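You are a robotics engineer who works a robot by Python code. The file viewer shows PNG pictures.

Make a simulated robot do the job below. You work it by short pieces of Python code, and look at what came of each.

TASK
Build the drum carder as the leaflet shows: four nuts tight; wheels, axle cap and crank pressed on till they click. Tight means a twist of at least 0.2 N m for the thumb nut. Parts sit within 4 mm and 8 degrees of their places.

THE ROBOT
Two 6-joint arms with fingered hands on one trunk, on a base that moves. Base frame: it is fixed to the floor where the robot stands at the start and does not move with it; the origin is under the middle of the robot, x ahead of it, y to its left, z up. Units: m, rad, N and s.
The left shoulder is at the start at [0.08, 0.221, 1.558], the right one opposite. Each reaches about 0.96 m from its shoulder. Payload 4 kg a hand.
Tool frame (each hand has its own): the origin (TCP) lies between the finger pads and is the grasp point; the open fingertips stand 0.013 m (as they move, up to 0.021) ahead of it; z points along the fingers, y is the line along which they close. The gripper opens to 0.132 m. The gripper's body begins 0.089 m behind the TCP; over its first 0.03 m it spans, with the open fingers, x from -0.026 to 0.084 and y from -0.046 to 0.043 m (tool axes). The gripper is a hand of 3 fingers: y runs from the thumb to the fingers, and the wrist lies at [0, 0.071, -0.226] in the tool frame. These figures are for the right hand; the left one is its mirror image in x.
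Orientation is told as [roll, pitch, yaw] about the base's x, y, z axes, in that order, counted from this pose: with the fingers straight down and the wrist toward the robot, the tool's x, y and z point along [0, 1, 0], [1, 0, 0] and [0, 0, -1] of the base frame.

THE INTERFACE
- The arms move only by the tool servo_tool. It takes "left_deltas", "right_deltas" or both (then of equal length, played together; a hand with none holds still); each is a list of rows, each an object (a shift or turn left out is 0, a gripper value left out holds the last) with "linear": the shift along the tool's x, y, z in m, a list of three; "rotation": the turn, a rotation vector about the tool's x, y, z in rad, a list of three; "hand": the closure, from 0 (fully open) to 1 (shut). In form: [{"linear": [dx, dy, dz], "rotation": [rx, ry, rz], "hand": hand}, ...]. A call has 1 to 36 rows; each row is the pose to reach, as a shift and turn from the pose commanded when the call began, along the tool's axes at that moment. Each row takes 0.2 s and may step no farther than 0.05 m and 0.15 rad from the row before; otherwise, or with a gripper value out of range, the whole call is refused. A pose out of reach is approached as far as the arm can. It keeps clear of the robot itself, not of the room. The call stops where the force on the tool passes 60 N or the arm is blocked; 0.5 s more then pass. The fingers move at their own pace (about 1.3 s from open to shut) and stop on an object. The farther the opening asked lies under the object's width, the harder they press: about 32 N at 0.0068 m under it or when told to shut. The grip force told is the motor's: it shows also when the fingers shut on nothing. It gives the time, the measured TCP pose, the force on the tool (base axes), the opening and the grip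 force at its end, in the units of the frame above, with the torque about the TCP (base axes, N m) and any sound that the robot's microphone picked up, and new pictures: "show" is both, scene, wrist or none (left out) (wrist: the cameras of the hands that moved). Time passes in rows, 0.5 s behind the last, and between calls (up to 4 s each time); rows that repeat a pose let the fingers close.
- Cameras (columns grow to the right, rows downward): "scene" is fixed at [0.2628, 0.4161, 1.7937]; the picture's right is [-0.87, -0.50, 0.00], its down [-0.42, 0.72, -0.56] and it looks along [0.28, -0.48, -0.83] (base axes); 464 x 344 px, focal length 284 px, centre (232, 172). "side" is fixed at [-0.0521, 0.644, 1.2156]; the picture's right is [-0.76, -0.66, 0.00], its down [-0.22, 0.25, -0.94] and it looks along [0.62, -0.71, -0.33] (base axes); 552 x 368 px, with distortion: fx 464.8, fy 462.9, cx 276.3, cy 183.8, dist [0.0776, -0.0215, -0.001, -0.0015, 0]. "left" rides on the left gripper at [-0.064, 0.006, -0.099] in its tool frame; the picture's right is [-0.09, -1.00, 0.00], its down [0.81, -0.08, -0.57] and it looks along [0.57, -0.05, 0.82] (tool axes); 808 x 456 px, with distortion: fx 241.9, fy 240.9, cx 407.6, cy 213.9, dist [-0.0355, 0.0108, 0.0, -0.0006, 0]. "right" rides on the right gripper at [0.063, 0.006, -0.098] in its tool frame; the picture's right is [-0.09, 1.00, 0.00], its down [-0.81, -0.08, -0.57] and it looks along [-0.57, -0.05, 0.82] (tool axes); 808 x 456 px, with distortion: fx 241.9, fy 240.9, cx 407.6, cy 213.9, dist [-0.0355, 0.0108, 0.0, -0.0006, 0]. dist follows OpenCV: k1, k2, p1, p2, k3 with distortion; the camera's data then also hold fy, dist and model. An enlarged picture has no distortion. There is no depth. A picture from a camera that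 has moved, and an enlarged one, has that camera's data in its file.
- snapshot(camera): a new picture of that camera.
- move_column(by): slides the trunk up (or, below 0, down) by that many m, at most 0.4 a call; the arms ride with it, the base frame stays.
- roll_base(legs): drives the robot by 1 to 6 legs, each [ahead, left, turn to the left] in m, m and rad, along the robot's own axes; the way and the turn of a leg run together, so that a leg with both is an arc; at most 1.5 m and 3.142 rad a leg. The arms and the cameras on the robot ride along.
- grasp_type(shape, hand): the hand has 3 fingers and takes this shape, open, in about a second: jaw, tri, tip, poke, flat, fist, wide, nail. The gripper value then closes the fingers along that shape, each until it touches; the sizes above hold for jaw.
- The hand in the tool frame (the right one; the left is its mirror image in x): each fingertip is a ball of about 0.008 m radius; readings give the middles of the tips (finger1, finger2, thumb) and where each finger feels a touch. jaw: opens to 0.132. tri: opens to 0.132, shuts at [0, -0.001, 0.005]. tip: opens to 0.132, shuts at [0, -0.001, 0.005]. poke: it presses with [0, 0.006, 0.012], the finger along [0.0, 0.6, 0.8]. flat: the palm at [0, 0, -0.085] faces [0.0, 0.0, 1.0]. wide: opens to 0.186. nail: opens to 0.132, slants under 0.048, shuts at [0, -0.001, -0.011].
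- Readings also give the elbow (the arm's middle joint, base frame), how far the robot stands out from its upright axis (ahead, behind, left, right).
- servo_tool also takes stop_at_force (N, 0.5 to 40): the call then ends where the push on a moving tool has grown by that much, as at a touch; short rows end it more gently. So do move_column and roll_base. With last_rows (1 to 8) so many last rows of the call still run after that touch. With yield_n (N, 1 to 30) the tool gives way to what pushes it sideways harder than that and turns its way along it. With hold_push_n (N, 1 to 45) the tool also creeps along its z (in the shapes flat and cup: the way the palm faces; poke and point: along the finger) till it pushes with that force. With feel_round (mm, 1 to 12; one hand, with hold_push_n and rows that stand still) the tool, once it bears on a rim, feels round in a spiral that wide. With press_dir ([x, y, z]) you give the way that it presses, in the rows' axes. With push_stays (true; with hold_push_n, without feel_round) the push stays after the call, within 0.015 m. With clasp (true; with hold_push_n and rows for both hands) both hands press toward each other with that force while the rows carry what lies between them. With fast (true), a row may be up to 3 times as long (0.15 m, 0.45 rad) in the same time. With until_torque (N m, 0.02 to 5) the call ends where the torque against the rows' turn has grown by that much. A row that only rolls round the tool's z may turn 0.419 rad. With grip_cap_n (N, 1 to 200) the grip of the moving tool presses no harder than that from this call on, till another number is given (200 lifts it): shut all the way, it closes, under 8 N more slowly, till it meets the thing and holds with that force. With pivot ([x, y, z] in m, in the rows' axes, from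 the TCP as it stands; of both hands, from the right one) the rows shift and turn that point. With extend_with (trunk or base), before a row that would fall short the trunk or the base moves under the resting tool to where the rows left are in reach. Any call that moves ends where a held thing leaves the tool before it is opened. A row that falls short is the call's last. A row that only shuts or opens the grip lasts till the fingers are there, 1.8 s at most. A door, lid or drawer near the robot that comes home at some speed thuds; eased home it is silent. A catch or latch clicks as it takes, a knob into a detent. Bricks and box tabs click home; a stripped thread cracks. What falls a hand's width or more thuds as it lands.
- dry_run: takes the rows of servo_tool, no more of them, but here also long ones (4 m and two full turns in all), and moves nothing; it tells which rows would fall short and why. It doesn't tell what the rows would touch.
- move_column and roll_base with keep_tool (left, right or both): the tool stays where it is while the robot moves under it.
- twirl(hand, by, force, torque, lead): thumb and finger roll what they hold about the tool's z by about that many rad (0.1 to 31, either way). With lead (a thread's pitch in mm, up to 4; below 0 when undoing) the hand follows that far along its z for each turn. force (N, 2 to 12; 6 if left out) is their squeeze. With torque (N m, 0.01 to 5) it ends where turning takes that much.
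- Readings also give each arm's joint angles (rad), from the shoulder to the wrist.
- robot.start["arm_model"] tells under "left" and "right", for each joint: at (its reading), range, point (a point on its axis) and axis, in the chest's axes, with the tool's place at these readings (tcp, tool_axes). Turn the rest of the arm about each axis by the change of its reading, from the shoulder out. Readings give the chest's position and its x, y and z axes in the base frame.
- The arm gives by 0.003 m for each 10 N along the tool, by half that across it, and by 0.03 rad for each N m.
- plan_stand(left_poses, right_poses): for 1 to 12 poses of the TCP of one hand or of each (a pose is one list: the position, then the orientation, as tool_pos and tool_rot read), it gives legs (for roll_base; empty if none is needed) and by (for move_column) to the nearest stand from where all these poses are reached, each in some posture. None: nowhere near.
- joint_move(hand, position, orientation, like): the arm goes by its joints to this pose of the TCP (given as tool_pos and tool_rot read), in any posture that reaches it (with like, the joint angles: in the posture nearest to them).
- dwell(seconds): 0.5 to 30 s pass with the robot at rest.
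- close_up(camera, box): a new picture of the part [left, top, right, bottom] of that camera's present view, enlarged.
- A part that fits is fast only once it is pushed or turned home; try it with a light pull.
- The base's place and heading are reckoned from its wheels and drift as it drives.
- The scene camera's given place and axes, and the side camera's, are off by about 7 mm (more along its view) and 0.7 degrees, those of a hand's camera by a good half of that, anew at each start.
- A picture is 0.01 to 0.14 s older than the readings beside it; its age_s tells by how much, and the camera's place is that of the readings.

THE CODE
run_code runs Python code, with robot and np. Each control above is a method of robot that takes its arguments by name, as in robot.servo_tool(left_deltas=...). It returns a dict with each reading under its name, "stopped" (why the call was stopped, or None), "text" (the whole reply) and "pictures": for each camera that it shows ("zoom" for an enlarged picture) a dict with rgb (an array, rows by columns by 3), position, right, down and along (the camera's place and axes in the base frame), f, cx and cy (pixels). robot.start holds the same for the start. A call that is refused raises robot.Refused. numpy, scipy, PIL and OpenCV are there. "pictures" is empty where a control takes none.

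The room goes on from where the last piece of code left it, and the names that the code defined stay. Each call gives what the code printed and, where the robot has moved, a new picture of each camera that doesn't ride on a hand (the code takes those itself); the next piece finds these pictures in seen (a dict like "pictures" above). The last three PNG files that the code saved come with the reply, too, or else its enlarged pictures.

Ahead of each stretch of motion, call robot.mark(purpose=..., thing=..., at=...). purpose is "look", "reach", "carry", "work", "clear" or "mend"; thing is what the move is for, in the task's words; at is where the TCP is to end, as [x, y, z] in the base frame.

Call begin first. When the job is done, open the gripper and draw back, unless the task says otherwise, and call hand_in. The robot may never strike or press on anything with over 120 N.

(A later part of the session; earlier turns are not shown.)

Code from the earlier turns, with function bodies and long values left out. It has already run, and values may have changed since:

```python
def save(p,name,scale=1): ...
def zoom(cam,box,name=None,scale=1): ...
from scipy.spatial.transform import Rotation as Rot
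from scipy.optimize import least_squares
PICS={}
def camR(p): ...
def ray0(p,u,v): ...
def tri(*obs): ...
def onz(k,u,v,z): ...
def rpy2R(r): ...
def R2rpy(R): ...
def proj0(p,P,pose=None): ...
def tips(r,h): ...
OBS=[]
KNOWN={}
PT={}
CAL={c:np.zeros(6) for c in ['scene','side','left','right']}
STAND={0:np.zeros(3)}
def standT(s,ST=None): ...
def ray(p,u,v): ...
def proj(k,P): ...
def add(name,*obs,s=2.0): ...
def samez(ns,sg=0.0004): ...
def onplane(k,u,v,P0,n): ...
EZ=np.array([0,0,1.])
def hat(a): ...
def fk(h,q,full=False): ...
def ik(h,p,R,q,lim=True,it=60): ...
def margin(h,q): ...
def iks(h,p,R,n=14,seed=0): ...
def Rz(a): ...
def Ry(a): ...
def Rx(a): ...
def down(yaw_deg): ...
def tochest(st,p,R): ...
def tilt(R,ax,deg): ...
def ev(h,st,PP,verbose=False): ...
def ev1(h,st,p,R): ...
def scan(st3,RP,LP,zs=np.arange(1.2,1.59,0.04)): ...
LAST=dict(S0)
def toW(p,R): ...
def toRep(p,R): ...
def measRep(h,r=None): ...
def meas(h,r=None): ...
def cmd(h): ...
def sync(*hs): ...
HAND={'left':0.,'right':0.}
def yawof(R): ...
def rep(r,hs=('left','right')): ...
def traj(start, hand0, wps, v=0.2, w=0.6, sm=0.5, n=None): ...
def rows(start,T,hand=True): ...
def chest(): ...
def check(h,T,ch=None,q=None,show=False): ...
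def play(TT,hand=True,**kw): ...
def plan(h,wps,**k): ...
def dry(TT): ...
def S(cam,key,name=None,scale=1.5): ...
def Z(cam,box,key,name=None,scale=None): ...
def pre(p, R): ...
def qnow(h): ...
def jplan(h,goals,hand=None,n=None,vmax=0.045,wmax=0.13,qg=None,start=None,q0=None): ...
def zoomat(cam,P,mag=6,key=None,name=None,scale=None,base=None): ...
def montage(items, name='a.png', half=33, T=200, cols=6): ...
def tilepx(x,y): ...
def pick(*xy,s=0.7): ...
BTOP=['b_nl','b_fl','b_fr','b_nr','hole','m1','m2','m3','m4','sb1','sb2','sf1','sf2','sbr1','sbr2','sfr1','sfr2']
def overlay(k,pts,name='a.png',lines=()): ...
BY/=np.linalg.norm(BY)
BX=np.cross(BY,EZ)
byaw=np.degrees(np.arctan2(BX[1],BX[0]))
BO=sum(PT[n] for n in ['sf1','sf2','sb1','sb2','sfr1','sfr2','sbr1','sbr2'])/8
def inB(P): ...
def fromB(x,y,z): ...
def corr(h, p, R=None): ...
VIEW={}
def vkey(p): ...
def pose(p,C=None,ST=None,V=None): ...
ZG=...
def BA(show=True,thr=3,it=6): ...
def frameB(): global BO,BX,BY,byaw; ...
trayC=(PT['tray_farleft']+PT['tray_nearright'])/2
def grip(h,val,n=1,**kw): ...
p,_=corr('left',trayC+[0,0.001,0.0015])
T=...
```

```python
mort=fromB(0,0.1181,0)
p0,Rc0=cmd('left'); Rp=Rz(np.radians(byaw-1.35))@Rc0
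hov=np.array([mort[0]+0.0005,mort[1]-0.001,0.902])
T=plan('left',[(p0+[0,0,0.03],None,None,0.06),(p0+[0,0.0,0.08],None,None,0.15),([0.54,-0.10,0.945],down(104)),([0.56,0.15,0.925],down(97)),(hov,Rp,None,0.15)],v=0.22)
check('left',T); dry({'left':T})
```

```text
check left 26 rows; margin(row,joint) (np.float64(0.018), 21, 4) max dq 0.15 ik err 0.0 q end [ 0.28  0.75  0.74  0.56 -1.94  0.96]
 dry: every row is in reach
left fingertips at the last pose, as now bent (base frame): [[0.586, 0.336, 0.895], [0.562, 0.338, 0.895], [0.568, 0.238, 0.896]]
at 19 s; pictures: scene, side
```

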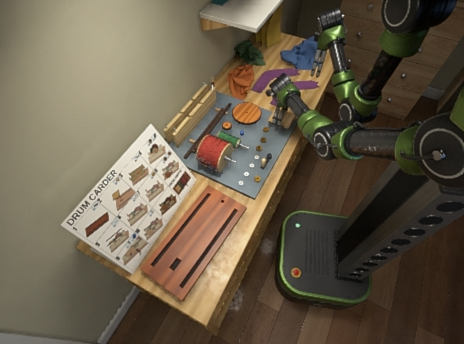

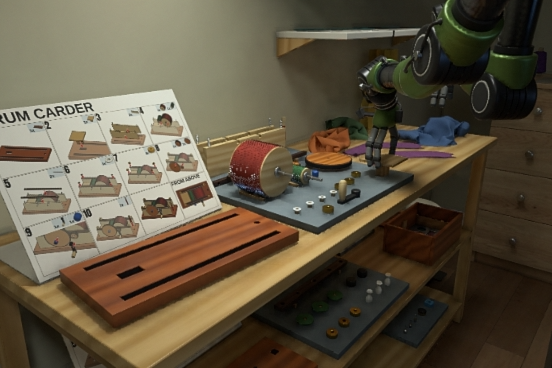

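```python
robot.mark(purpose='carry',thing='feed tray',at=[float(mort[0]),float(mort[1]),0.868])
r=play({'left':T}); print(LAST['left_fingertips'])
S('left','l6','a.png'); zoomat('side',mort+[0,0,0.04],4.5,'sdT2','b.png'); zoomat('scene',mort+[0,0,0.04],6,'scT2','c.png')
```

```text
t 25.7 stopped: None | chest z 1.4382
  left [0.5735 0.285  0.9009] rpy [ 0.06  0.29 86.95] F [-0.4, -0.1, -1.2] T [0.02, 0.03, 0.02] w 0.0807 gf 31.8 q [ 0.28  0.74  0.77  0.56 -1.94  0.96]
  > left_touch: [[-0.0124, 0.0446, 0.0053], [0.0122, 0.0451, 0.0049], [0.0001, -0.0432, 0.0041]]
  > left joints allow a turn about the tool's z of: [4.014, -1.92]
[[-0.0113, 0.0505, 0.0049], [0.0118, 0.0503, 0.0058], [0.0003, -0.0488, 0.0035]]
at 26 s; pictures: scene, side, a.png, b.png, c.png
```

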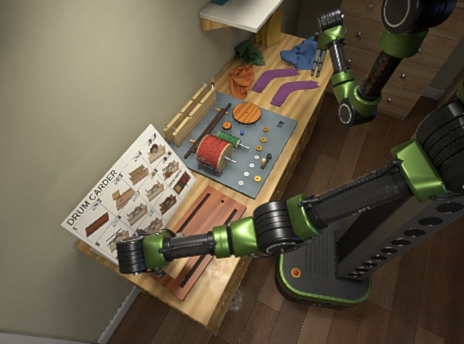

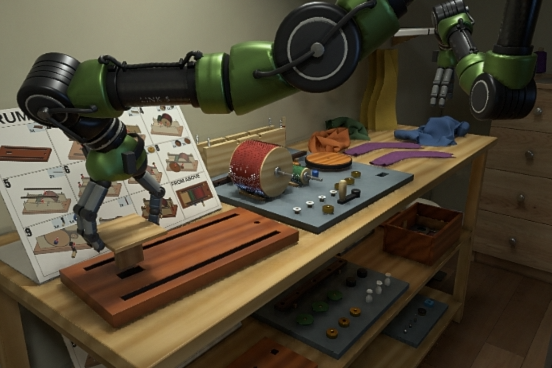

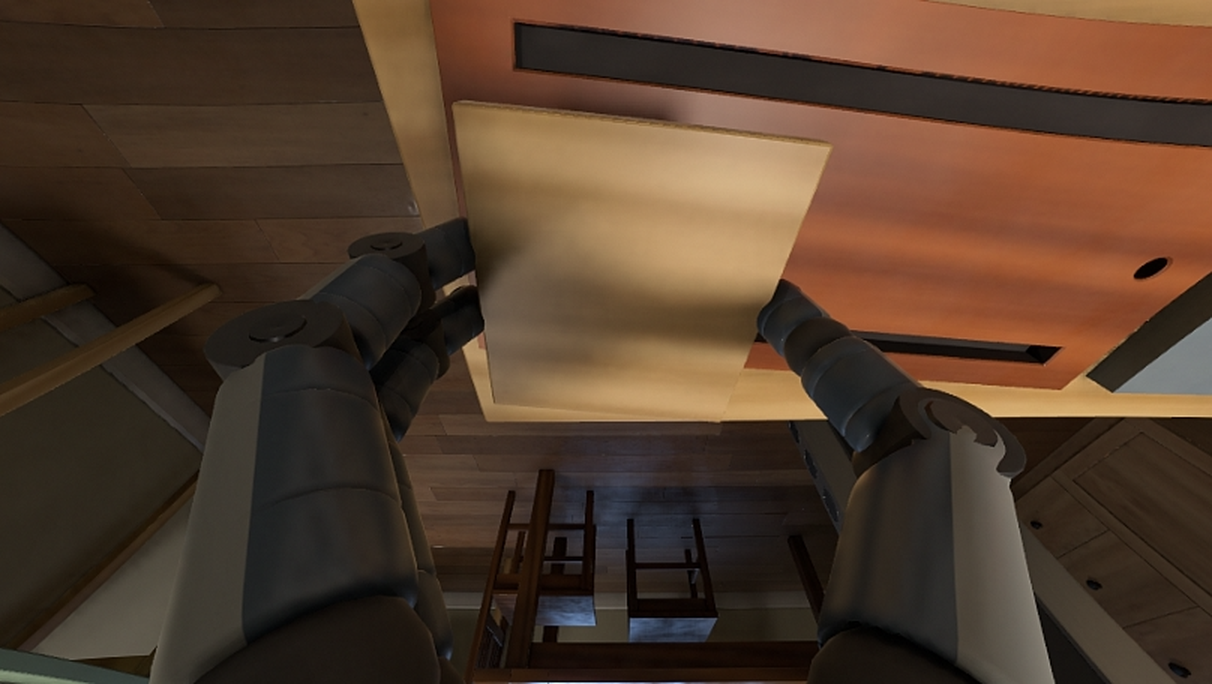

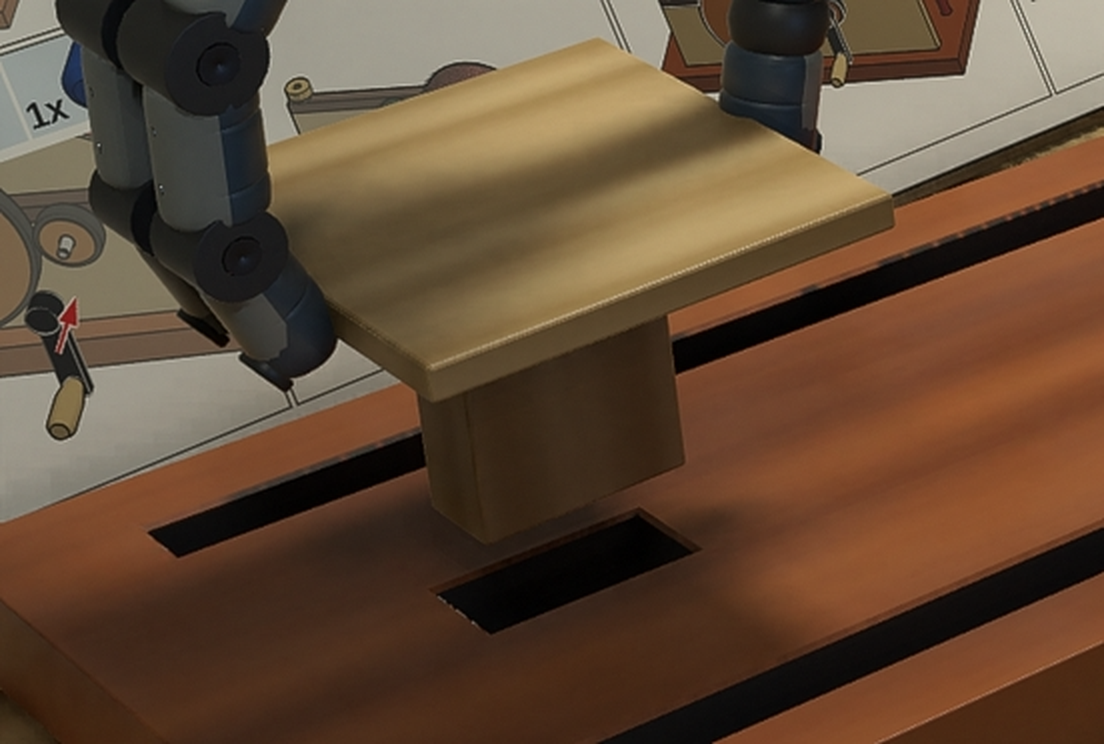

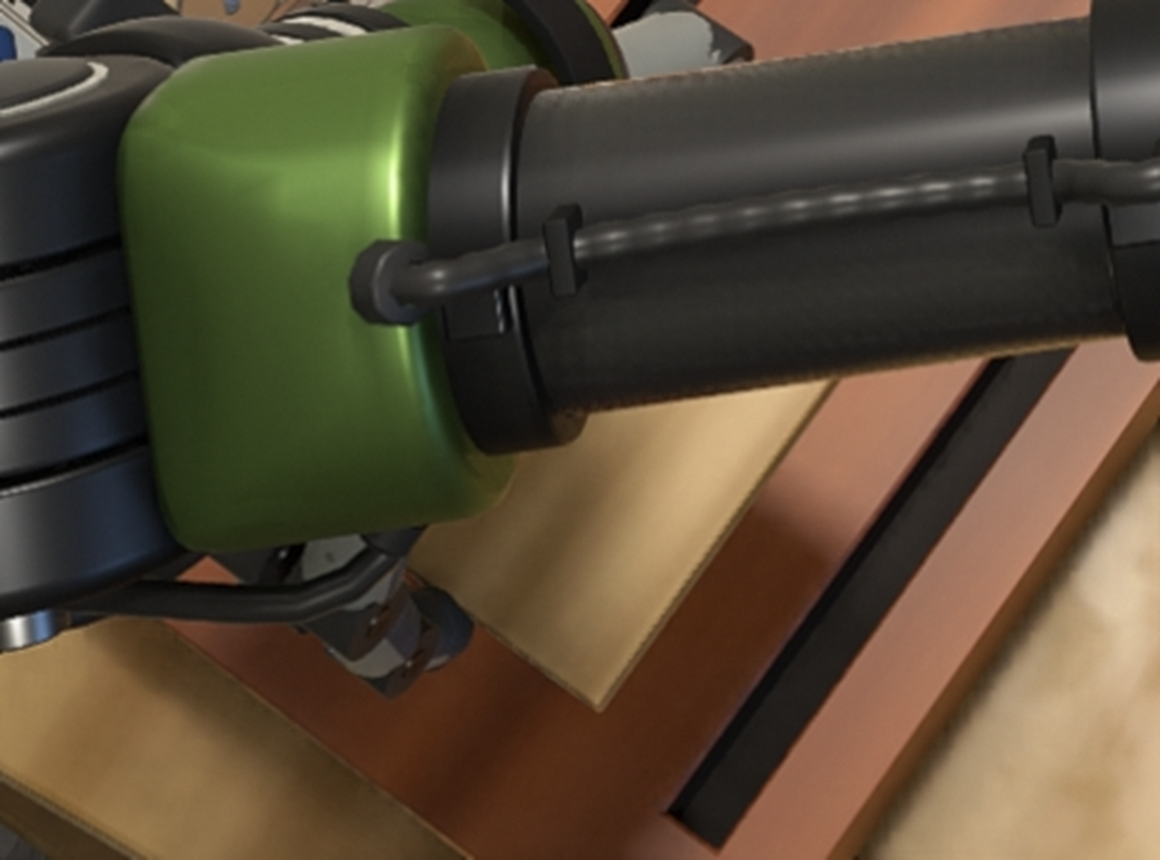

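```python
def fitpose(obs,p0,R0_,extra=(),prior=(0.02,0.2),show=True):
    # obs: (pic,u,v,model point or function(extra))
    def f(x):
        R=Rot.from_rotvec(x[3:6]).as_matrix()@R0_; r=[]
        for k,u,v,M in obs:
            M=M(x[6:]) if callable(M) else M; r+=list((proj(k,p0+x[:3]+R@np.asarray(M,float))-[u,v])/1.5)
        return np.r_[r,x[:3]/prior[0],x[3:6]/np.asarray(prior[1]),(x[6:]-np.array(extra))/0.003]
    s=least_squares(f,np.r_[np.zeros(6),extra],x_scale=0.001)
    if show: print('res px',(s.fun[:2*len(obs)]*1.5).round(1),'extra',s.x[6:])
    return p0+s.x[:3],Rot.from_rotvec(s.x[3:6]).as_matrix()@R0_
RB=Rz(np.radians(byaw))
def relB(p,R): return (inB(p)*1000).round(1),np.degrees(Rot.from_matrix(Rz(np.radians(byaw)).T@R).as_rotvec()).round(2)
a,b=0.0495,0.0435
obs=[('sdT2',428,367,(-a,b,0)),('sdT2',892,194,(-a,-b,0)),('sdT2',597,38,(a,-b,0)),('sdT2',433,403,(-a,b,-0.006)),('sdT2',893,226,(-a,-b,-0.006)),
 ('scT2',597,708,(-a,b,0)),('l6',453,103,(a,b,0)),('l6',832,146,(a,-b,0)),('l6',494,403,(-a,b,0)),('l6',721,422,(-a,-b,0)),
 ('sdT2',487,545,lambda e:(-0.0098,0.0198+e[1],-e[0])),('sdT2',684,463,lambda e:(-0.0098,-0.0198+e[1],-e[0])),('sdT2',432,507,lambda e:(0.0098,0.0198+e[1],-e[0]))]
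pt_,Rt_=fitpose(obs,mort+[0,0,0.075],RB,extra=(0.06,0))
print(relB(pt_,Rt_),'post bottom',inB(pt_+Rt_@[0,0,-0.06]))
montage([('left',n,PT[n]) for n in ['sb1','sb2','hole','sfr1','sfr2','b_nr']],'a.png',half=50)
```

```text
res px [ 0.5  2.9 -4.   1.2 -1.1  1.1  0.4 -0.3 -1.8 -0.1 -3.8 -6.4  1.2  5.4  1.3  2.   2.2  2.7  0.7  1.7 -0.7  0.4  1.1  0.  -0.3 -0.4] extra [0.059 0.   ]
(array([ -0.1, 119.3,  76.3]), array([-1.42, -0.16,  0.35])) post bottom [0.0001 0.1178 0.0163]
at 26 s; pictures: a.png
```

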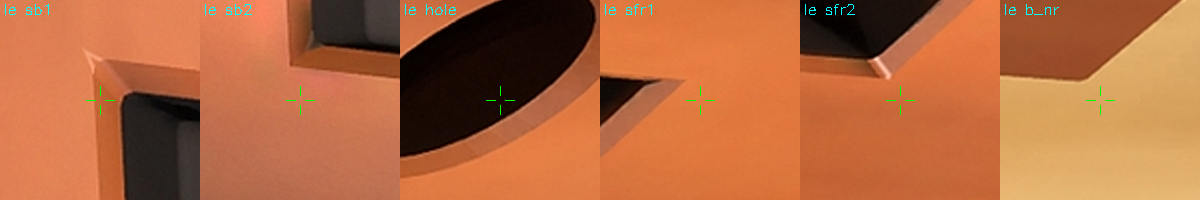

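```python
pick((92,59),(289,67),(688,80),(889,78),(1087,81),s=0.9)
BA(); print(BO,byaw)
pt_,Rt_=fitpose(obs,mort+[0,0,0.075],RB,extra=(0.06,0))
print(relB(pt_,Rt_),'post bottom',inB(pt_+Rt_@[0,0,-0.06]))
```

```text
scene [-0.42 -0.51  0.35] [-1.6  1.3 -1. ]
side [-0.04 -0.24 -0.28] [ 4.  -1.6  2.1]
left [-0.25 -0.38 -0.19] [-3.7  1.4  8.3]
right [-0.08  0.49 -0.28] [  1.3   3.2 -12.6]
stand 1 [ 0.0026 -0.003   0.0018]
 view ('right', 1, np.float64(0.4217), np.float64(-0.7242), np.float64(1.0987)) [-0.    0.02 -0.01] [ 0.  0. -0.]
 view ('left', 1, np.float64(0.5947), np.float64(-0.464), np.float64(0.9658)) [-0.03  0.03 -0.04] [0.1 0.2 0.2]
 view ('left', 1, np.float64(0.6366), np.float64(0.2907), np.float64(0.9987)) [-0.06  0.06  0.03] [ 0.   0.3 -0.1]
rms 0.52
[0.5666 0.1675 0.8242] -3.2886080166406555
res px [ 0.9  2.4 -2.7  0.6  1.   0.3  0.8 -0.7 -0.5 -0.6 -2.4 -3.9 -0.8  2.3 -0.3  0.4  0.2  1.3 -1.1  0.6 -0.9  0.5  1.4  0.  -0.4 -0.4] extra [0.0589 0.0003]
(array([ -1. , 119.5,  76.7]), array([-1.48, -0.16,  0.21])) post bottom [-0.0008  0.1179  0.0167]
at 26 s; pictures: none, as the robot has not moved
```

```python
def moved(h,now,goal):
    pc,Rc=cmd(h); D=goal[1]@now[1].T; return goal[0]+D@(pc-now[0]),D@Rc
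RB=Rz(np.radians(byaw)); mort=fromB(0,0.1181,0)
p1,R1=moved('left',(pt_,Rt_),(mort+[0,0,0.059+0.008],RB))
T=plan('left',[(p1,R1,None,0.025),(p1-[0,0,0.030],None,None,0.025)],sm=0.2)
check('left',T)
r=play({'left':T},stop_at_force=8); print('tray top',meas('left')[0][2]-0.9009+pt_[2]-BO[2])
zoomat('side',mort+[0,0,0.02],4.5,'sdT3','b.png')
```

```text
check left 9 rows; margin(row,joint) (np.float64(0.089), 1, 4) max dq 0.03 ik err 0.0 q end [ 0.26  0.78  0.59  0.51 -1.8   0.89]
t 28.1 stopped: stopped in row 9 (left hand): the force on the tool changed by as much as was asked; the commanded pose now lies on the row's line, as far along as the tool got | chest z 1.438
  left [0.5752 0.2843 0.8688] rpy [ 0.11 -1.32 86.68] F [-0.9, 0.8, 0.1] T [-0.03, 0.0, 0.1] w 0.079 gf 31.5 q [ 0.27  0.76  0.65  0.52 -1.84  0.91]
  > left_touch: [[-0.0116, 0.0457, 0.0048], [0.0116, 0.0451, 0.0058], [-0.001, -0.0426, 0.0036]]
  > left joints allow a turn about the tool's z of: [0.349, -1.92]
  > stopped in row 9 (left hand): the force on the tool changed by as much as was asked; the commanded pose now lies on the row's line, as far along as the tool got
  (resynced)
tray top 0.044623605859337445
at 28 s; pictures: scene, side, b.png
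```

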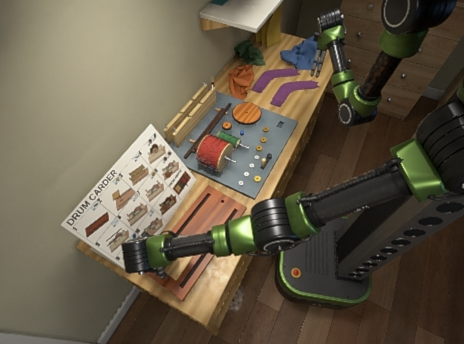

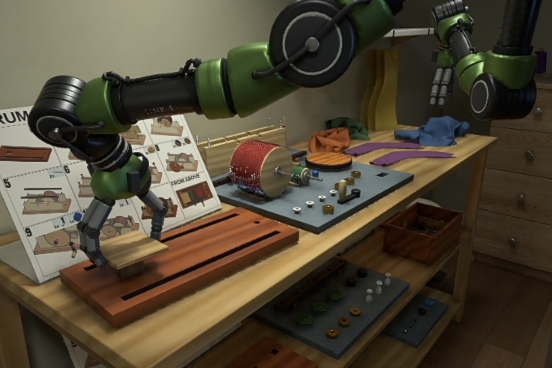

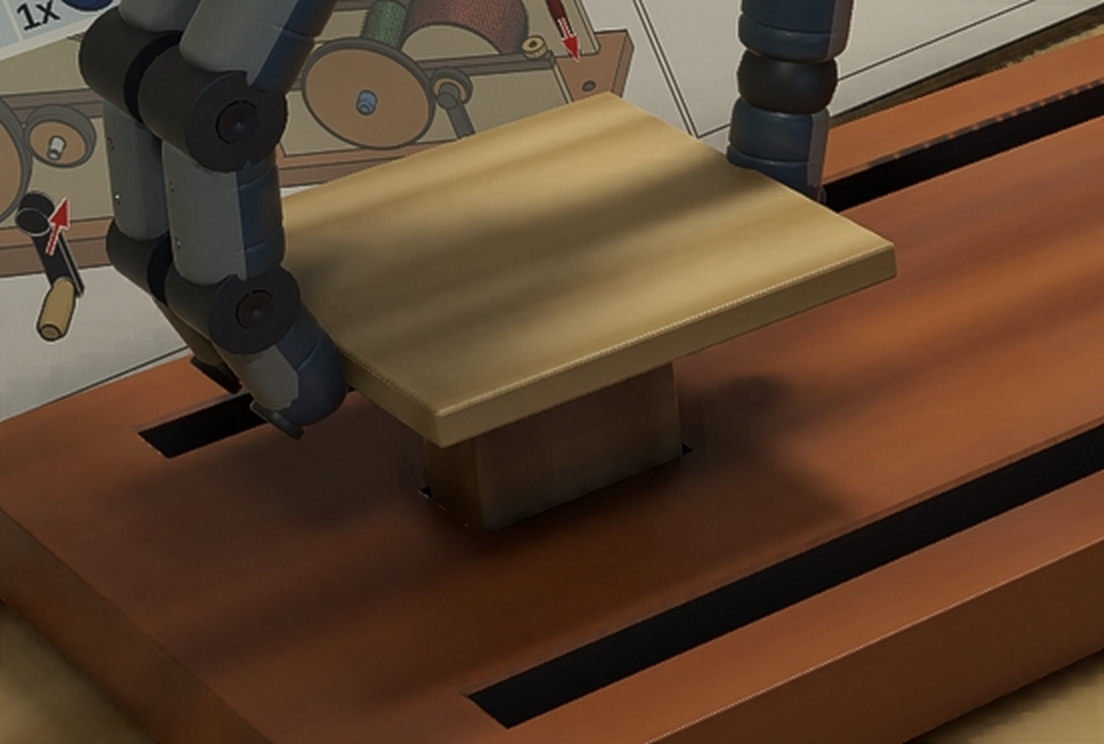

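```python
chA_=(PT['studA1b']+PT['studA2b'])/2; chB_=(PT['studB1b']+PT['studB2b'])/2
ya=np.degrees(np.arctan2(*(PT['studA1b']-PT['studA2b'])[[1,0]]))-90; print(chA_,chB_,ya)
p0,Rc0=cmd('left')
TL_=plan('left',[(None,None,0.2),(p0+[0,0,0.03],None,None,0.1),([0.50,0.29,0.925],down(118)),([0.30,0.31,0.96],down(150)),([0.05,0.28,0.97],down(185))],v=0.22)
TR_=plan('right',[([0.54,-0.45,1.04],down(130),0.4),([chA_[0],chA_[1],1.065],down(180+ya),0.8)],v=0.22,n=len(TL_))
check('left',TL_);check('right',TR_); dry({'left':TL_,'right':TR_})
```

```text
[ 0.8741 -0.2939  0.9025] [ 0.9187 -0.2922  0.9025] 1.5771673571658482
 check left 21 rows; margin(row,joint) (np.float64(-0.1), 20, 4) max dq 0.14 ik err 0.0 q end [ 1.54 -0.13  2.22  0.81 -2.11  1.75]
 check right 21 rows; margin(row,joint) (np.float64(0.041), 20, 5) max dq 0.13 ik err 0.0 q end [ 0.14  0.67  1.38 -0.13 -1.36 -2.96]
 dry: left hand would fall short: row 17, 18, 19, 20, 21 (row 17: joint 5 at its end (1 is at the shoulder); short by 0.034 m and 0.07 rad; the last pose is in reach with the trunk moved by 0.05 m; with extend_with the robot looks for a place from which the rows are in reach)
left fingertips at the last pose, as now bent (base frame): [[-0.005, 0.291, 0.965], [-0.003, 0.267, 0.965], [0.094, 0.287, 0.966]]
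right fingertips at the last pose, as now bent (base frame): [[0.798, -0.305, 1.058], [0.797, -0.281, 1.058], [0.946, -0.29, 1.059]]
at 28 s; pictures: scene, side
```

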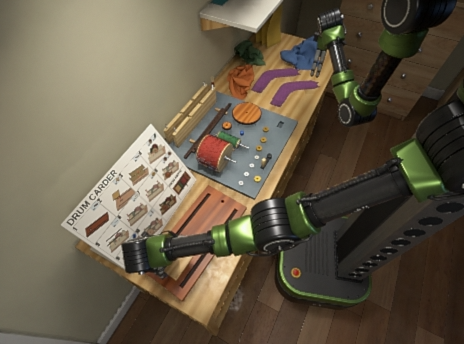

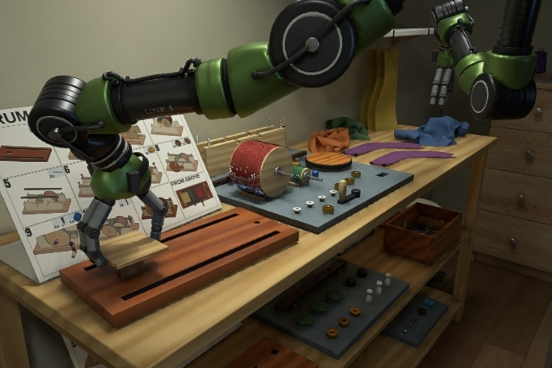

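```python
TL_=plan('left',[(None,None,0.2),(p0+[0,0,0.03],None,None,0.1),([0.50,0.29,0.925],down(118)),([0.30,0.31,0.93],down(155)),([0.07,0.28,0.87],down(188))],v=0.22)
TR_=plan('right',[([0.54,-0.45,1.04],down(130),0.4),([chA_[0],chA_[1],1.055],down(180+ya),0.8)],v=0.22,n=len(TL_))
check('left',TL_);check('right',TR_)
r=robot.dry_run(left_deltas=rows(cmd('left'),TL_),right_deltas=rows(cmd('right'),TR_)); print(r['text'])
if 'fall short' not in r['text']:
    robot.mark(purpose='reach',thing='side wall',at=[float(chA_[0]),float(chA_[1]),0.89])
    r=play({'left':TL_,'right':TR_})
    if not r['stopped']:
        r=robot.move_column(by=-0.10); rep(r); sync(); print(LAST['right_fingertips'])
        S('right','r3','a.png'); zoomat('side',meas('right')[0]-[0,0,0.0],3.5,'sdC','b.png')
```

```text
check left 22 rows; margin(row,joint) (np.float64(0.058), 5, 4) max dq 0.13 ik err 0.0 q end [ 1.48 -0.23  2.    0.71 -1.81  1.6 ]
 check right 22 rows; margin(row,joint) (np.float64(0.044), 21, 5) max dq 0.13 ik err 0.0 q end [ 0.14  0.66  1.37 -0.13 -1.34 -2.96]
every row is in reach
left fingertips at the last pose, as now bent (base frame): [[0.015, 0.288, 0.866], [0.018, 0.264, 0.866], [0.114, 0.289, 0.867]]
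right fingertips at the last pose, as now bent (base frame): [[0.798, -0.305, 1.048], [0.797, -0.281, 1.048], [0.946, -0.29, 1.049]]
t 33.0 stopped: None | chest z 1.4382
  left [0.0685 0.2786 0.87  ] rpy [   0.23    0.17 -172.01] F [0.0, 0.1, 0.1] T [-0.01, 0.03, 0.02] w 0.1033 gf 0.1 q [ 1.49 -0.22  2.    0.72 -1.82  1.6 ]
  right [ 0.874  -0.2938  1.0537] rpy [   0.11   -0.11 -178.14] F [-1.0, -0.1, -0.4] T [-0.01, 0.01, 0.02] w 0.0263 gf 0.0 q [ 0.13  0.65  1.38 -0.13 -1.34 -2.96]
  > left joints allow a turn about the tool's z of: [0.175, -1.222]
  > right joints allow a turn about the tool's z of: [1.745, 0.0]
t 34.6 stopped: None | chest z 1.339
  left [0.0674 0.2794 0.7728] rpy [   0.11    0.06 -172.01] F [-0.1, 0.0, 0.1] T [0.0, -0.02, 0.01] w 0.1033 gf 0.0 q [ 1.49 -0.22  2.    0.72 -1.82  1.6 ]
  right [ 0.8752 -0.2915  0.9532] rpy [   0.11    0.   -178.14] F [-0.2, 0.2, -0.2] T [-0.04, -0.01, 0.07] w 0.0263 gf 0.0 q [ 0.13  0.65  1.38 -0.13 -1.34 -2.96]
[[0.0114, 0.021, 0.0046], [-0.0121, 0.0204, 0.0046], [0.0001, -0.0215, 0.0044]]
at 35 s; pictures: scene, side, a.png, b.png
```

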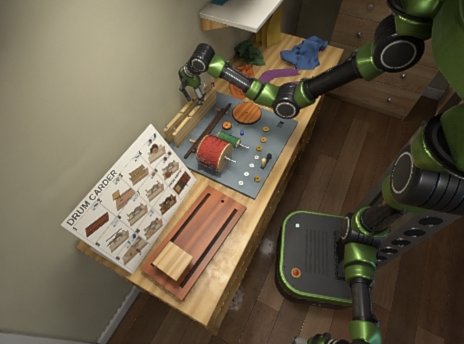

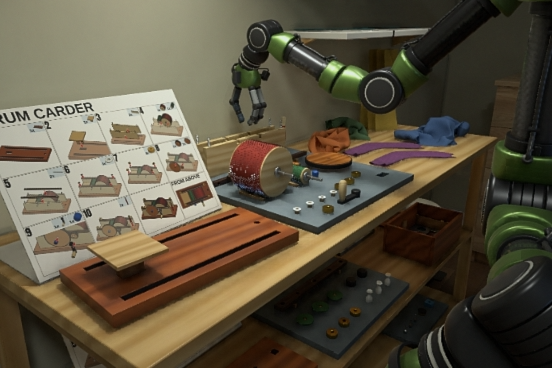

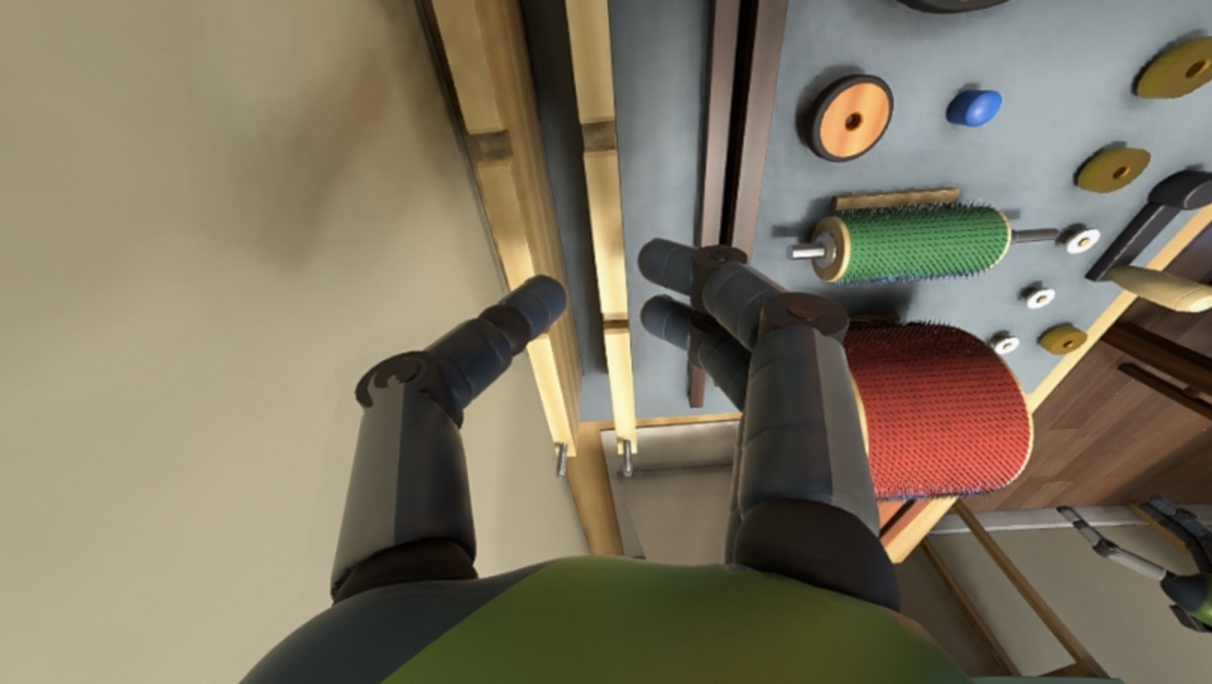

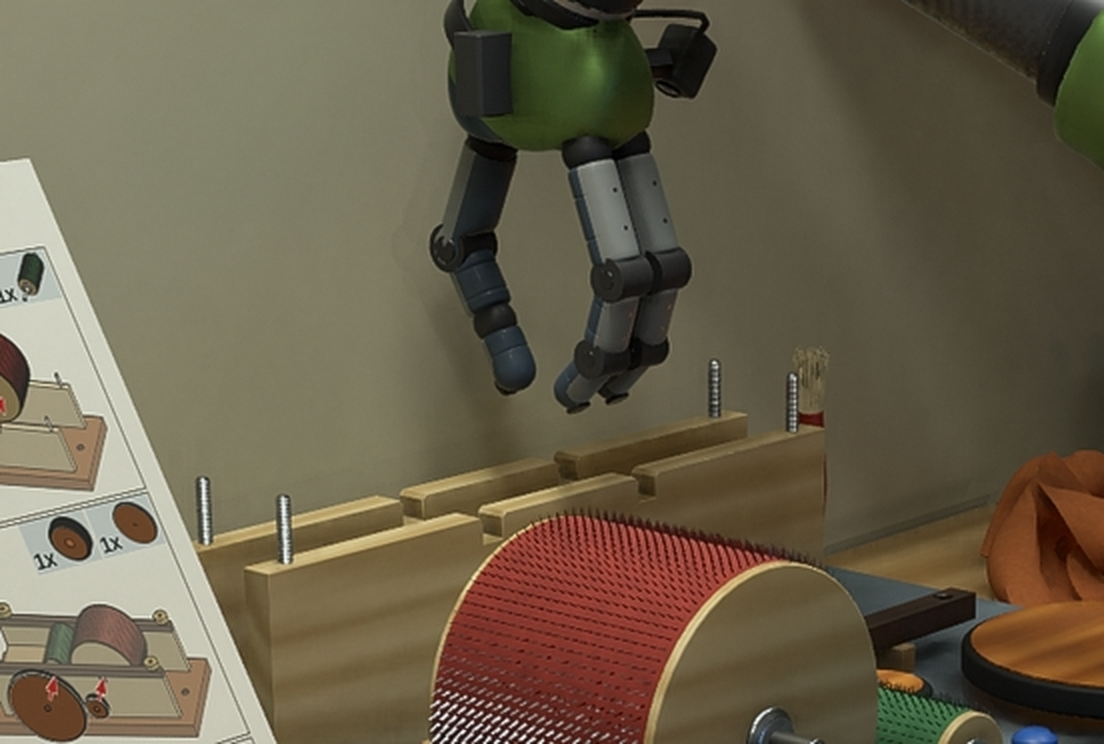

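```python
L=['smallwheel','nut2','nut3','nut4','w1','w2','w3','studA1b','studB1b']
PT.update(nA2a=np.array([.8669,-.3329,.9025]),nA2b=np.array([.8674,-.3465,.9025]))
montage([('right',n,PT[n]) for n in L],'a.png',half=50)
Z('right',[260,0,560,170],'r4','b.png'); Z('right',[300,170,540,380],'r5','c.png')
```

```text
at 35 s; pictures: a.png, b.png, c.png
```

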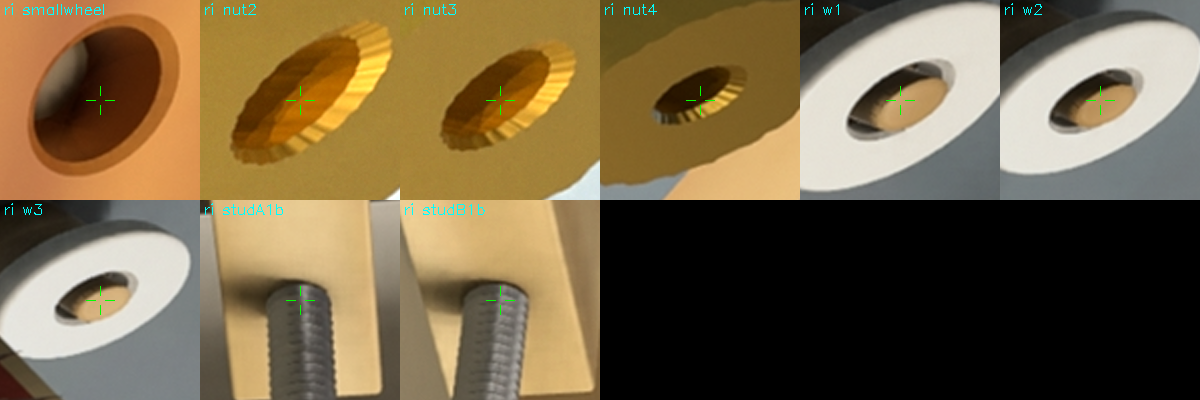

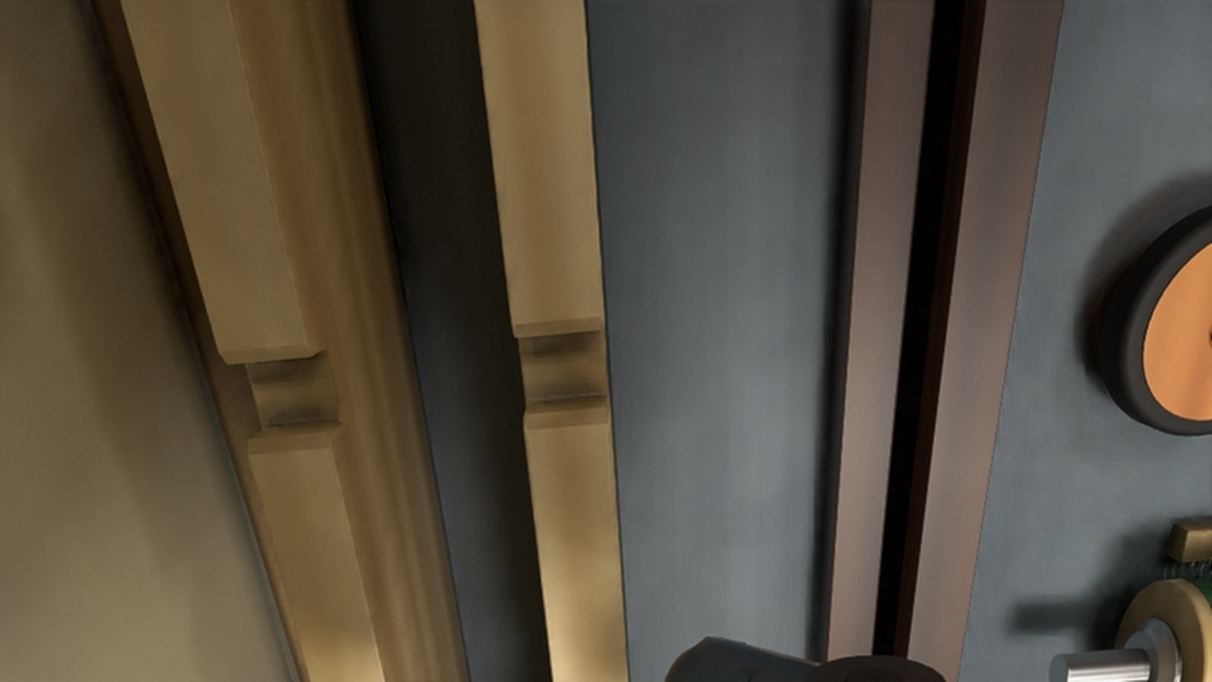

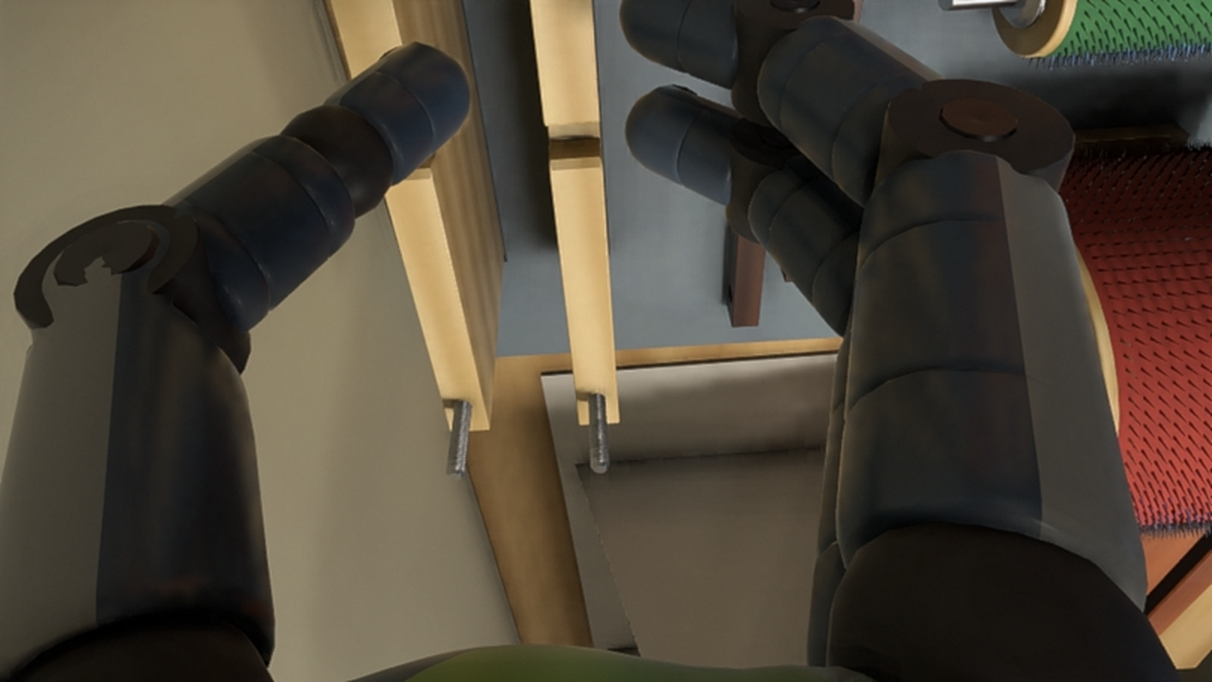

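```python
pick((104,94),(312,94),(508,95),(701,95),(901,100),(1096,101),(96,298),(298,298),(496,299),s=1.0)
OBS[:]=[o for o in OBS if not(o[1] in('studA1b','studB1b','studA2b','studB2b') and o[0] in('sd1','sc2','sc7') and False)]
add('nA2a_n',('r4',601,318),('sc2',585,231)); add('nA2a_f',('r4',512,324),('sc2',551,220)); add('nA2b_n',('r4',611,423),('sc2',564,256)); add('nA2b_f',('r4',525,429),('sc2',530,245))
add('nB2a_n',('r4',307,345),('sc2',474,188)); add('nB2a_f',('r4',220,352),('sc2',439,178)); add('nB2b_n',('r4',330,445),('sc2',452,212)); add('nB2b_f',('r4',248,452),('sc2',416,202))
ZG[3]+=['nA2a_n','nA2a_f','nA2b_n','nA2b_f','nB2a_n','nB2a_f','nB2b_n','nB2b_f']
BA()
for n in ZG[3]: print(n,PT[n])
print('table back edge',[onz('r4',u,v,0.80) for u,v in [(92,0),(190,320),(300,680)]],[onz('r5',u,v,0.8) for u,v in [(470,475),(522,645)]])
print('wall by shelf',tri(('sdF',277,32),('sc11',80,55)),tri(('sdF',277,58),('sc11',88,125)))
print('rails',[onz('r4',u,v,z) for u,v,z in [(871,0,.8313),(935,0,.8313),(987,0,.841),(1064,0,.841),(827,655,.8313),(873,655,.8313),(912,655,.841),(963,655,.841)]])
pm,Rm=meas('right')
def inTool(h,P): p,R=meas(h); return R.T@(np.asarray(P)-p)
print('thumb knuckle',inTool('right',onplane('r5',16,295,pm+0.008*Rm[:,0],Rm[:,0])),inTool('right',onplane('sdC',429,245,pm,Rm[:,0])),'thumb dist',inTool('right',onplane('sdC',484,345,pm,Rm[:,0])),inTool('right',onplane('sdC',473,320,pm,Rm[:,0])))
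print('finger knuckles',inTool('right',onplane('r5',1074,135,pm+0.02*Rm[:,0],Rm[:,0])),inTool('right',onplane('sdC',670,350,pm+0.012*Rm[:,0],Rm[:,0])))
```

```text
scene [-0.43 -0.5   0.34] [-1.9  1.1 -1. ]
side [-0.03 -0.24 -0.27] [ 4.  -1.5  2.1]
left [-0.24 -0.38 -0.19] [-3.7  1.4  8.3]
right [-0.17  0.51 -0.3 ] [  1.5   3.  -12.2]
stand 1 [ 0.0026 -0.003   0.0018]
 view ('left', 1, np.float64(0.5947), np.float64(-0.464), np.float64(0.9658)) [-0.02  0.03 -0.05] [0.1 0.2 0.1]
 view ('left', 1, np.float64(0.6366), np.float64(0.2907), np.float64(0.9987)) [-0.06  0.06  0.03] [ 0.   0.3 -0.1]
 view ('right', 1, np.float64(0.8679), np.float64(-0.3561), np.float64(1.0516)) [-0.05  0.   -0.03] [0. 0. 0.]
rms 0.52
studA2b [ 0.878  -0.4441  0.9027]
studA1b [ 0.8697 -0.1432  0.9027]
studB1b [ 0.9148 -0.1416  0.9027]
studB2b [ 0.9221 -0.4421  0.9027]
nA2a_n [ 0.8684 -0.3467  0.9027]
nA2a_f [ 0.8818 -0.3466  0.9026]
nA2b_n [ 0.8675 -0.3322  0.9028]
nA2b_f [ 0.8812 -0.332   0.9027]
nB2a_n [ 0.9131 -0.3456  0.9027]
nB2a_f [ 0.9267 -0.3453  0.9026]
nB2b_n [ 0.9127 -0.3315  0.9028]
nB2b_f [ 0.9263 -0.3309  0.9027]
table back edge [array([ 0.9713, -0.4007,  0.8   ]), array([ 0.9686, -0.342 ,  0.8   ]), array([ 0.9643, -0.246 ,  0.8   ])] [array([0.9487, 0.0674, 0.8   ]), array([0.9375, 0.3035, 0.8   ])]
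wall by shelf (array([ 0.9787, -0.5396,  1.182 ]), [0.7, 0.7]) (array([ 0.9861, -0.5495,  1.1019]), [0.1, 0.1])
rails [array([ 0.8156, -0.3884,  0.8313]), array([ 0.8037, -0.3877,  0.8313]), array([ 0.7972, -0.3862,  0.841 ]), array([ 0.7836, -0.3854,  0.841 ]), array([ 0.8122, -0.259 ,  0.8313]), array([ 0.8   , -0.2583,  0.8313]), array([ 0.793 , -0.2621,  0.841 ]), array([ 0.7801, -0.2613,  0.841 ])]
thumb knuckle [ 0.008  -0.0631 -0.045 ] [-0.     -0.0672 -0.0427] thumb dist [ 0.     -0.0372 -0.0049] [-0.     -0.0431 -0.0145]
finger knuckles [ 0.02    0.0578 -0.0442] [ 0.012   0.0535 -0.0124]
at 35 s; pictures: none, as the robot has not moved
```

```python
zoomat('scene',[0.98,-0.545,1.14],6,'scW','a.png'); zoomat('side',[0.98,-0.545,1.14],6,'sdW','b.png'); zoomat('scene',[0.93,0.41,0.8],4,'scW2','c.png')
```

```text
at 35 s; pictures: a.png, b.png, c.png
```

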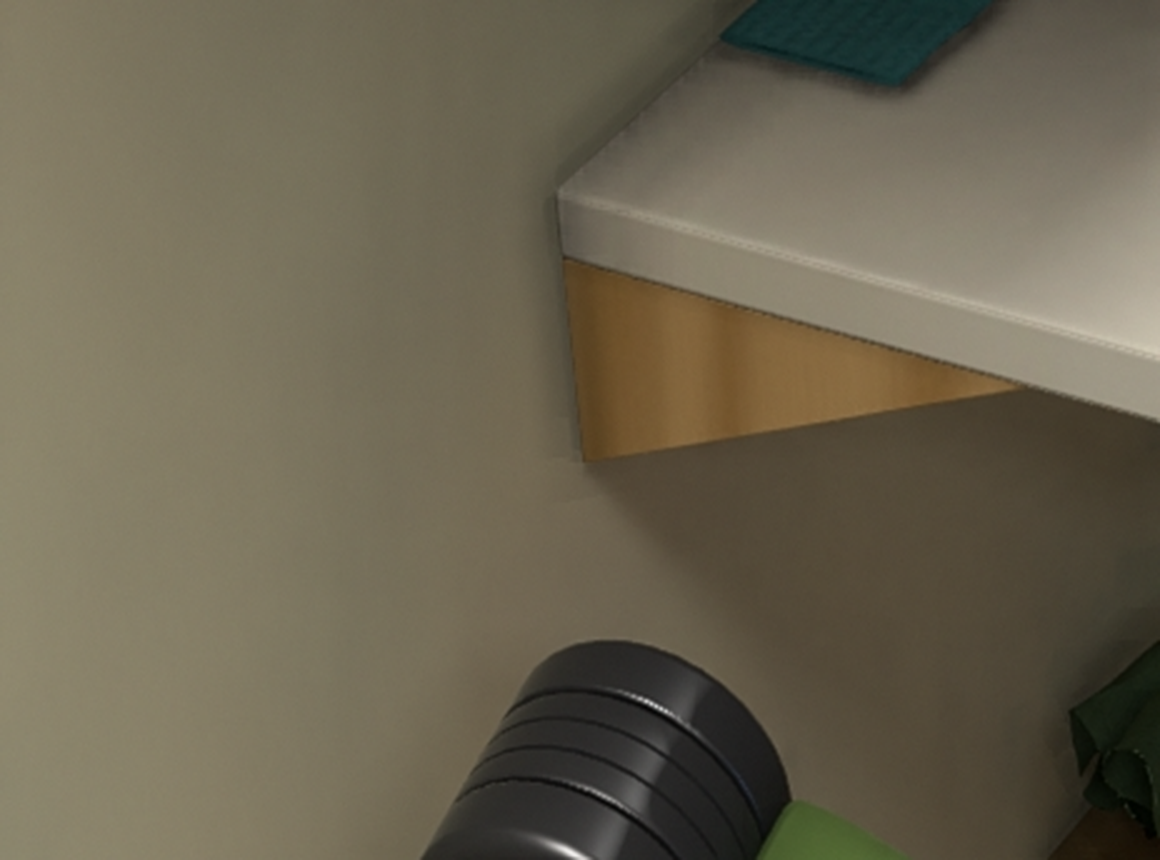

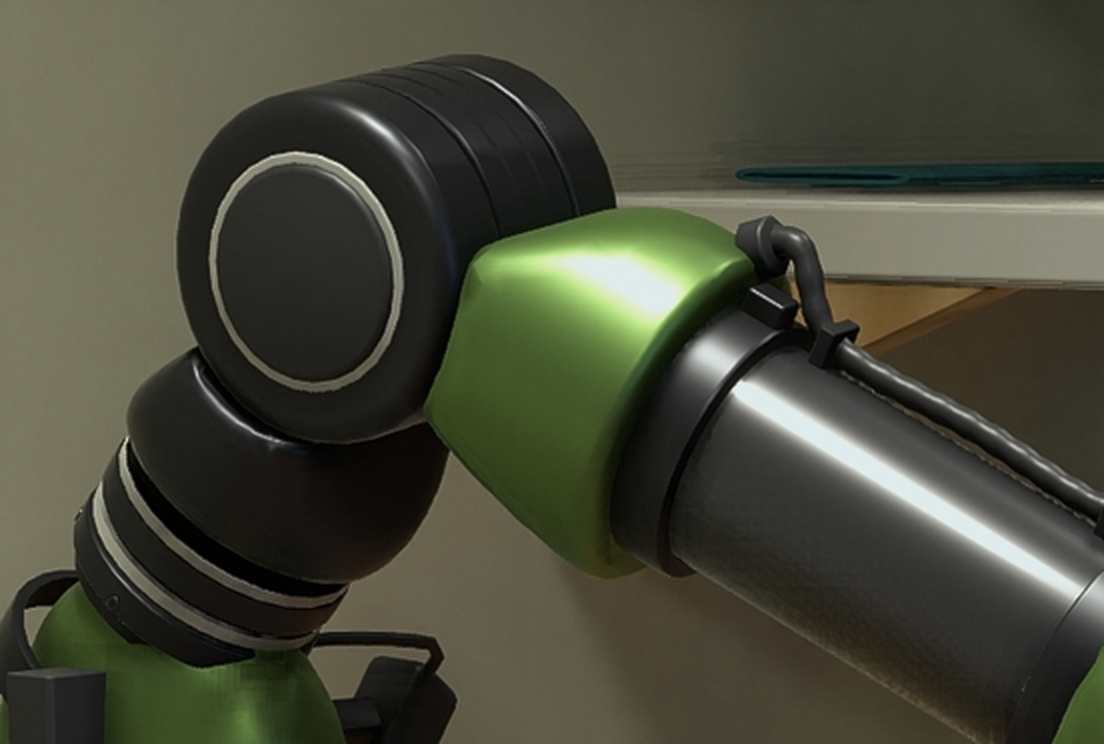

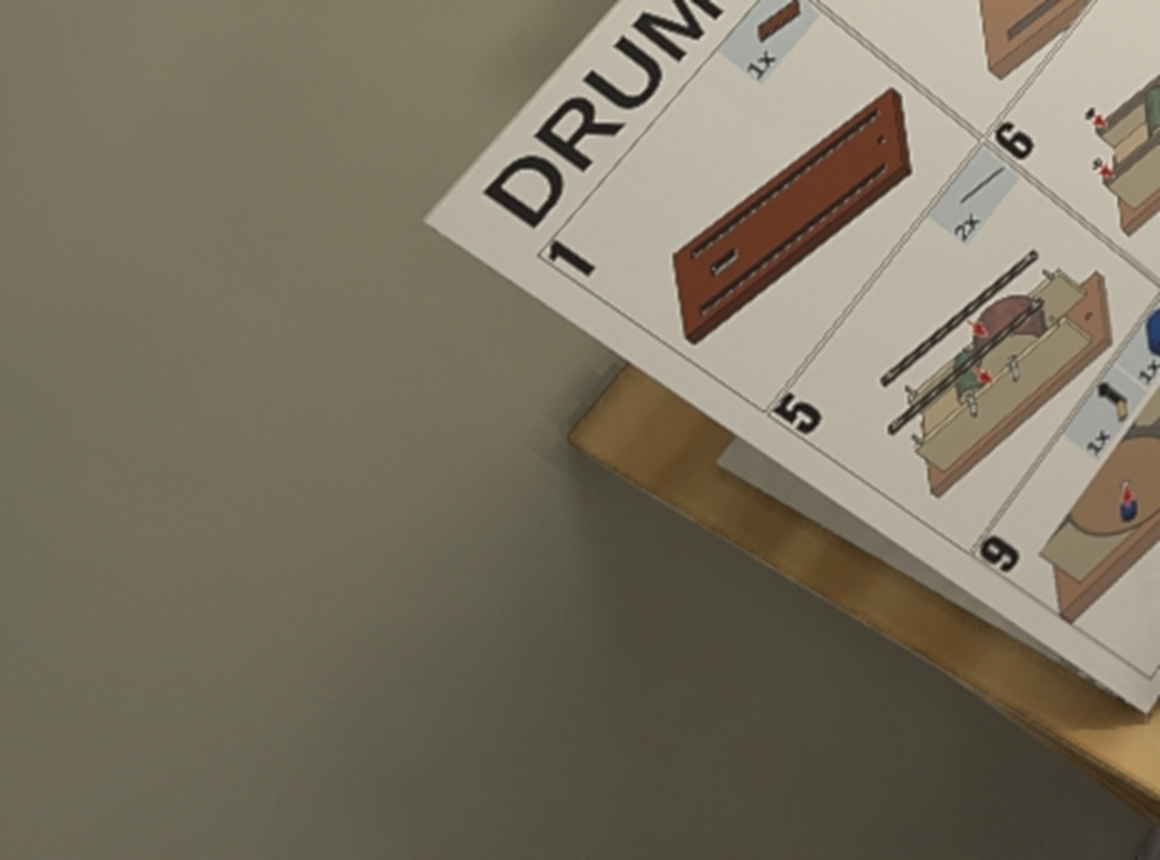

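```python
cA=np.array([0.8738,-0.2937,0.9027]); RM=Rz(np.radians(1.58))
g=cA+[0,0,-0.0064]+0.0003*RM[:,0]*-1
p,R=corr('right',g,down(181.58))
T=plan('right',[(p+[0,0,0.025],R,0.835,0.08),(p,None,None,0.05)],sm=0.3)
check('right',T)
r=play({'right':T}); print(meas('right')[0]-g,LAST['right_fingertips'])
zoomat('scene',g,6,'scG','a.png'); S('right','r6','b.png')
```

```text
check right 7 rows; margin(row,joint) (np.float64(0.052), 1, 5) max dq 0.03 ik err 0.0 q end [ 0.13  0.61  1.27 -0.14 -1.19 -2.94]
t 36.4 stopped: None | chest z 1.3392
  right [ 0.8709 -0.2951  0.8959] rpy [   0.06   -0.11 -178.66] F [-0.2, -0.8, 0.2] T [0.01, 0.03, 0.0] w 0.0212 gf 0.1 q [ 0.13  0.6   1.3  -0.14 -1.21 -2.93]
  > right joints allow a turn about the tool's z of: [1.92, 0.0]
[-0.0026 -0.0014 -0.0004] [[0.0118, 0.0185, 0.0046], [-0.012, 0.0187, 0.0052], [-0.0004, -0.0204, 0.0049]]
at 36 s; pictures: scene, side, a.png, b.png
```

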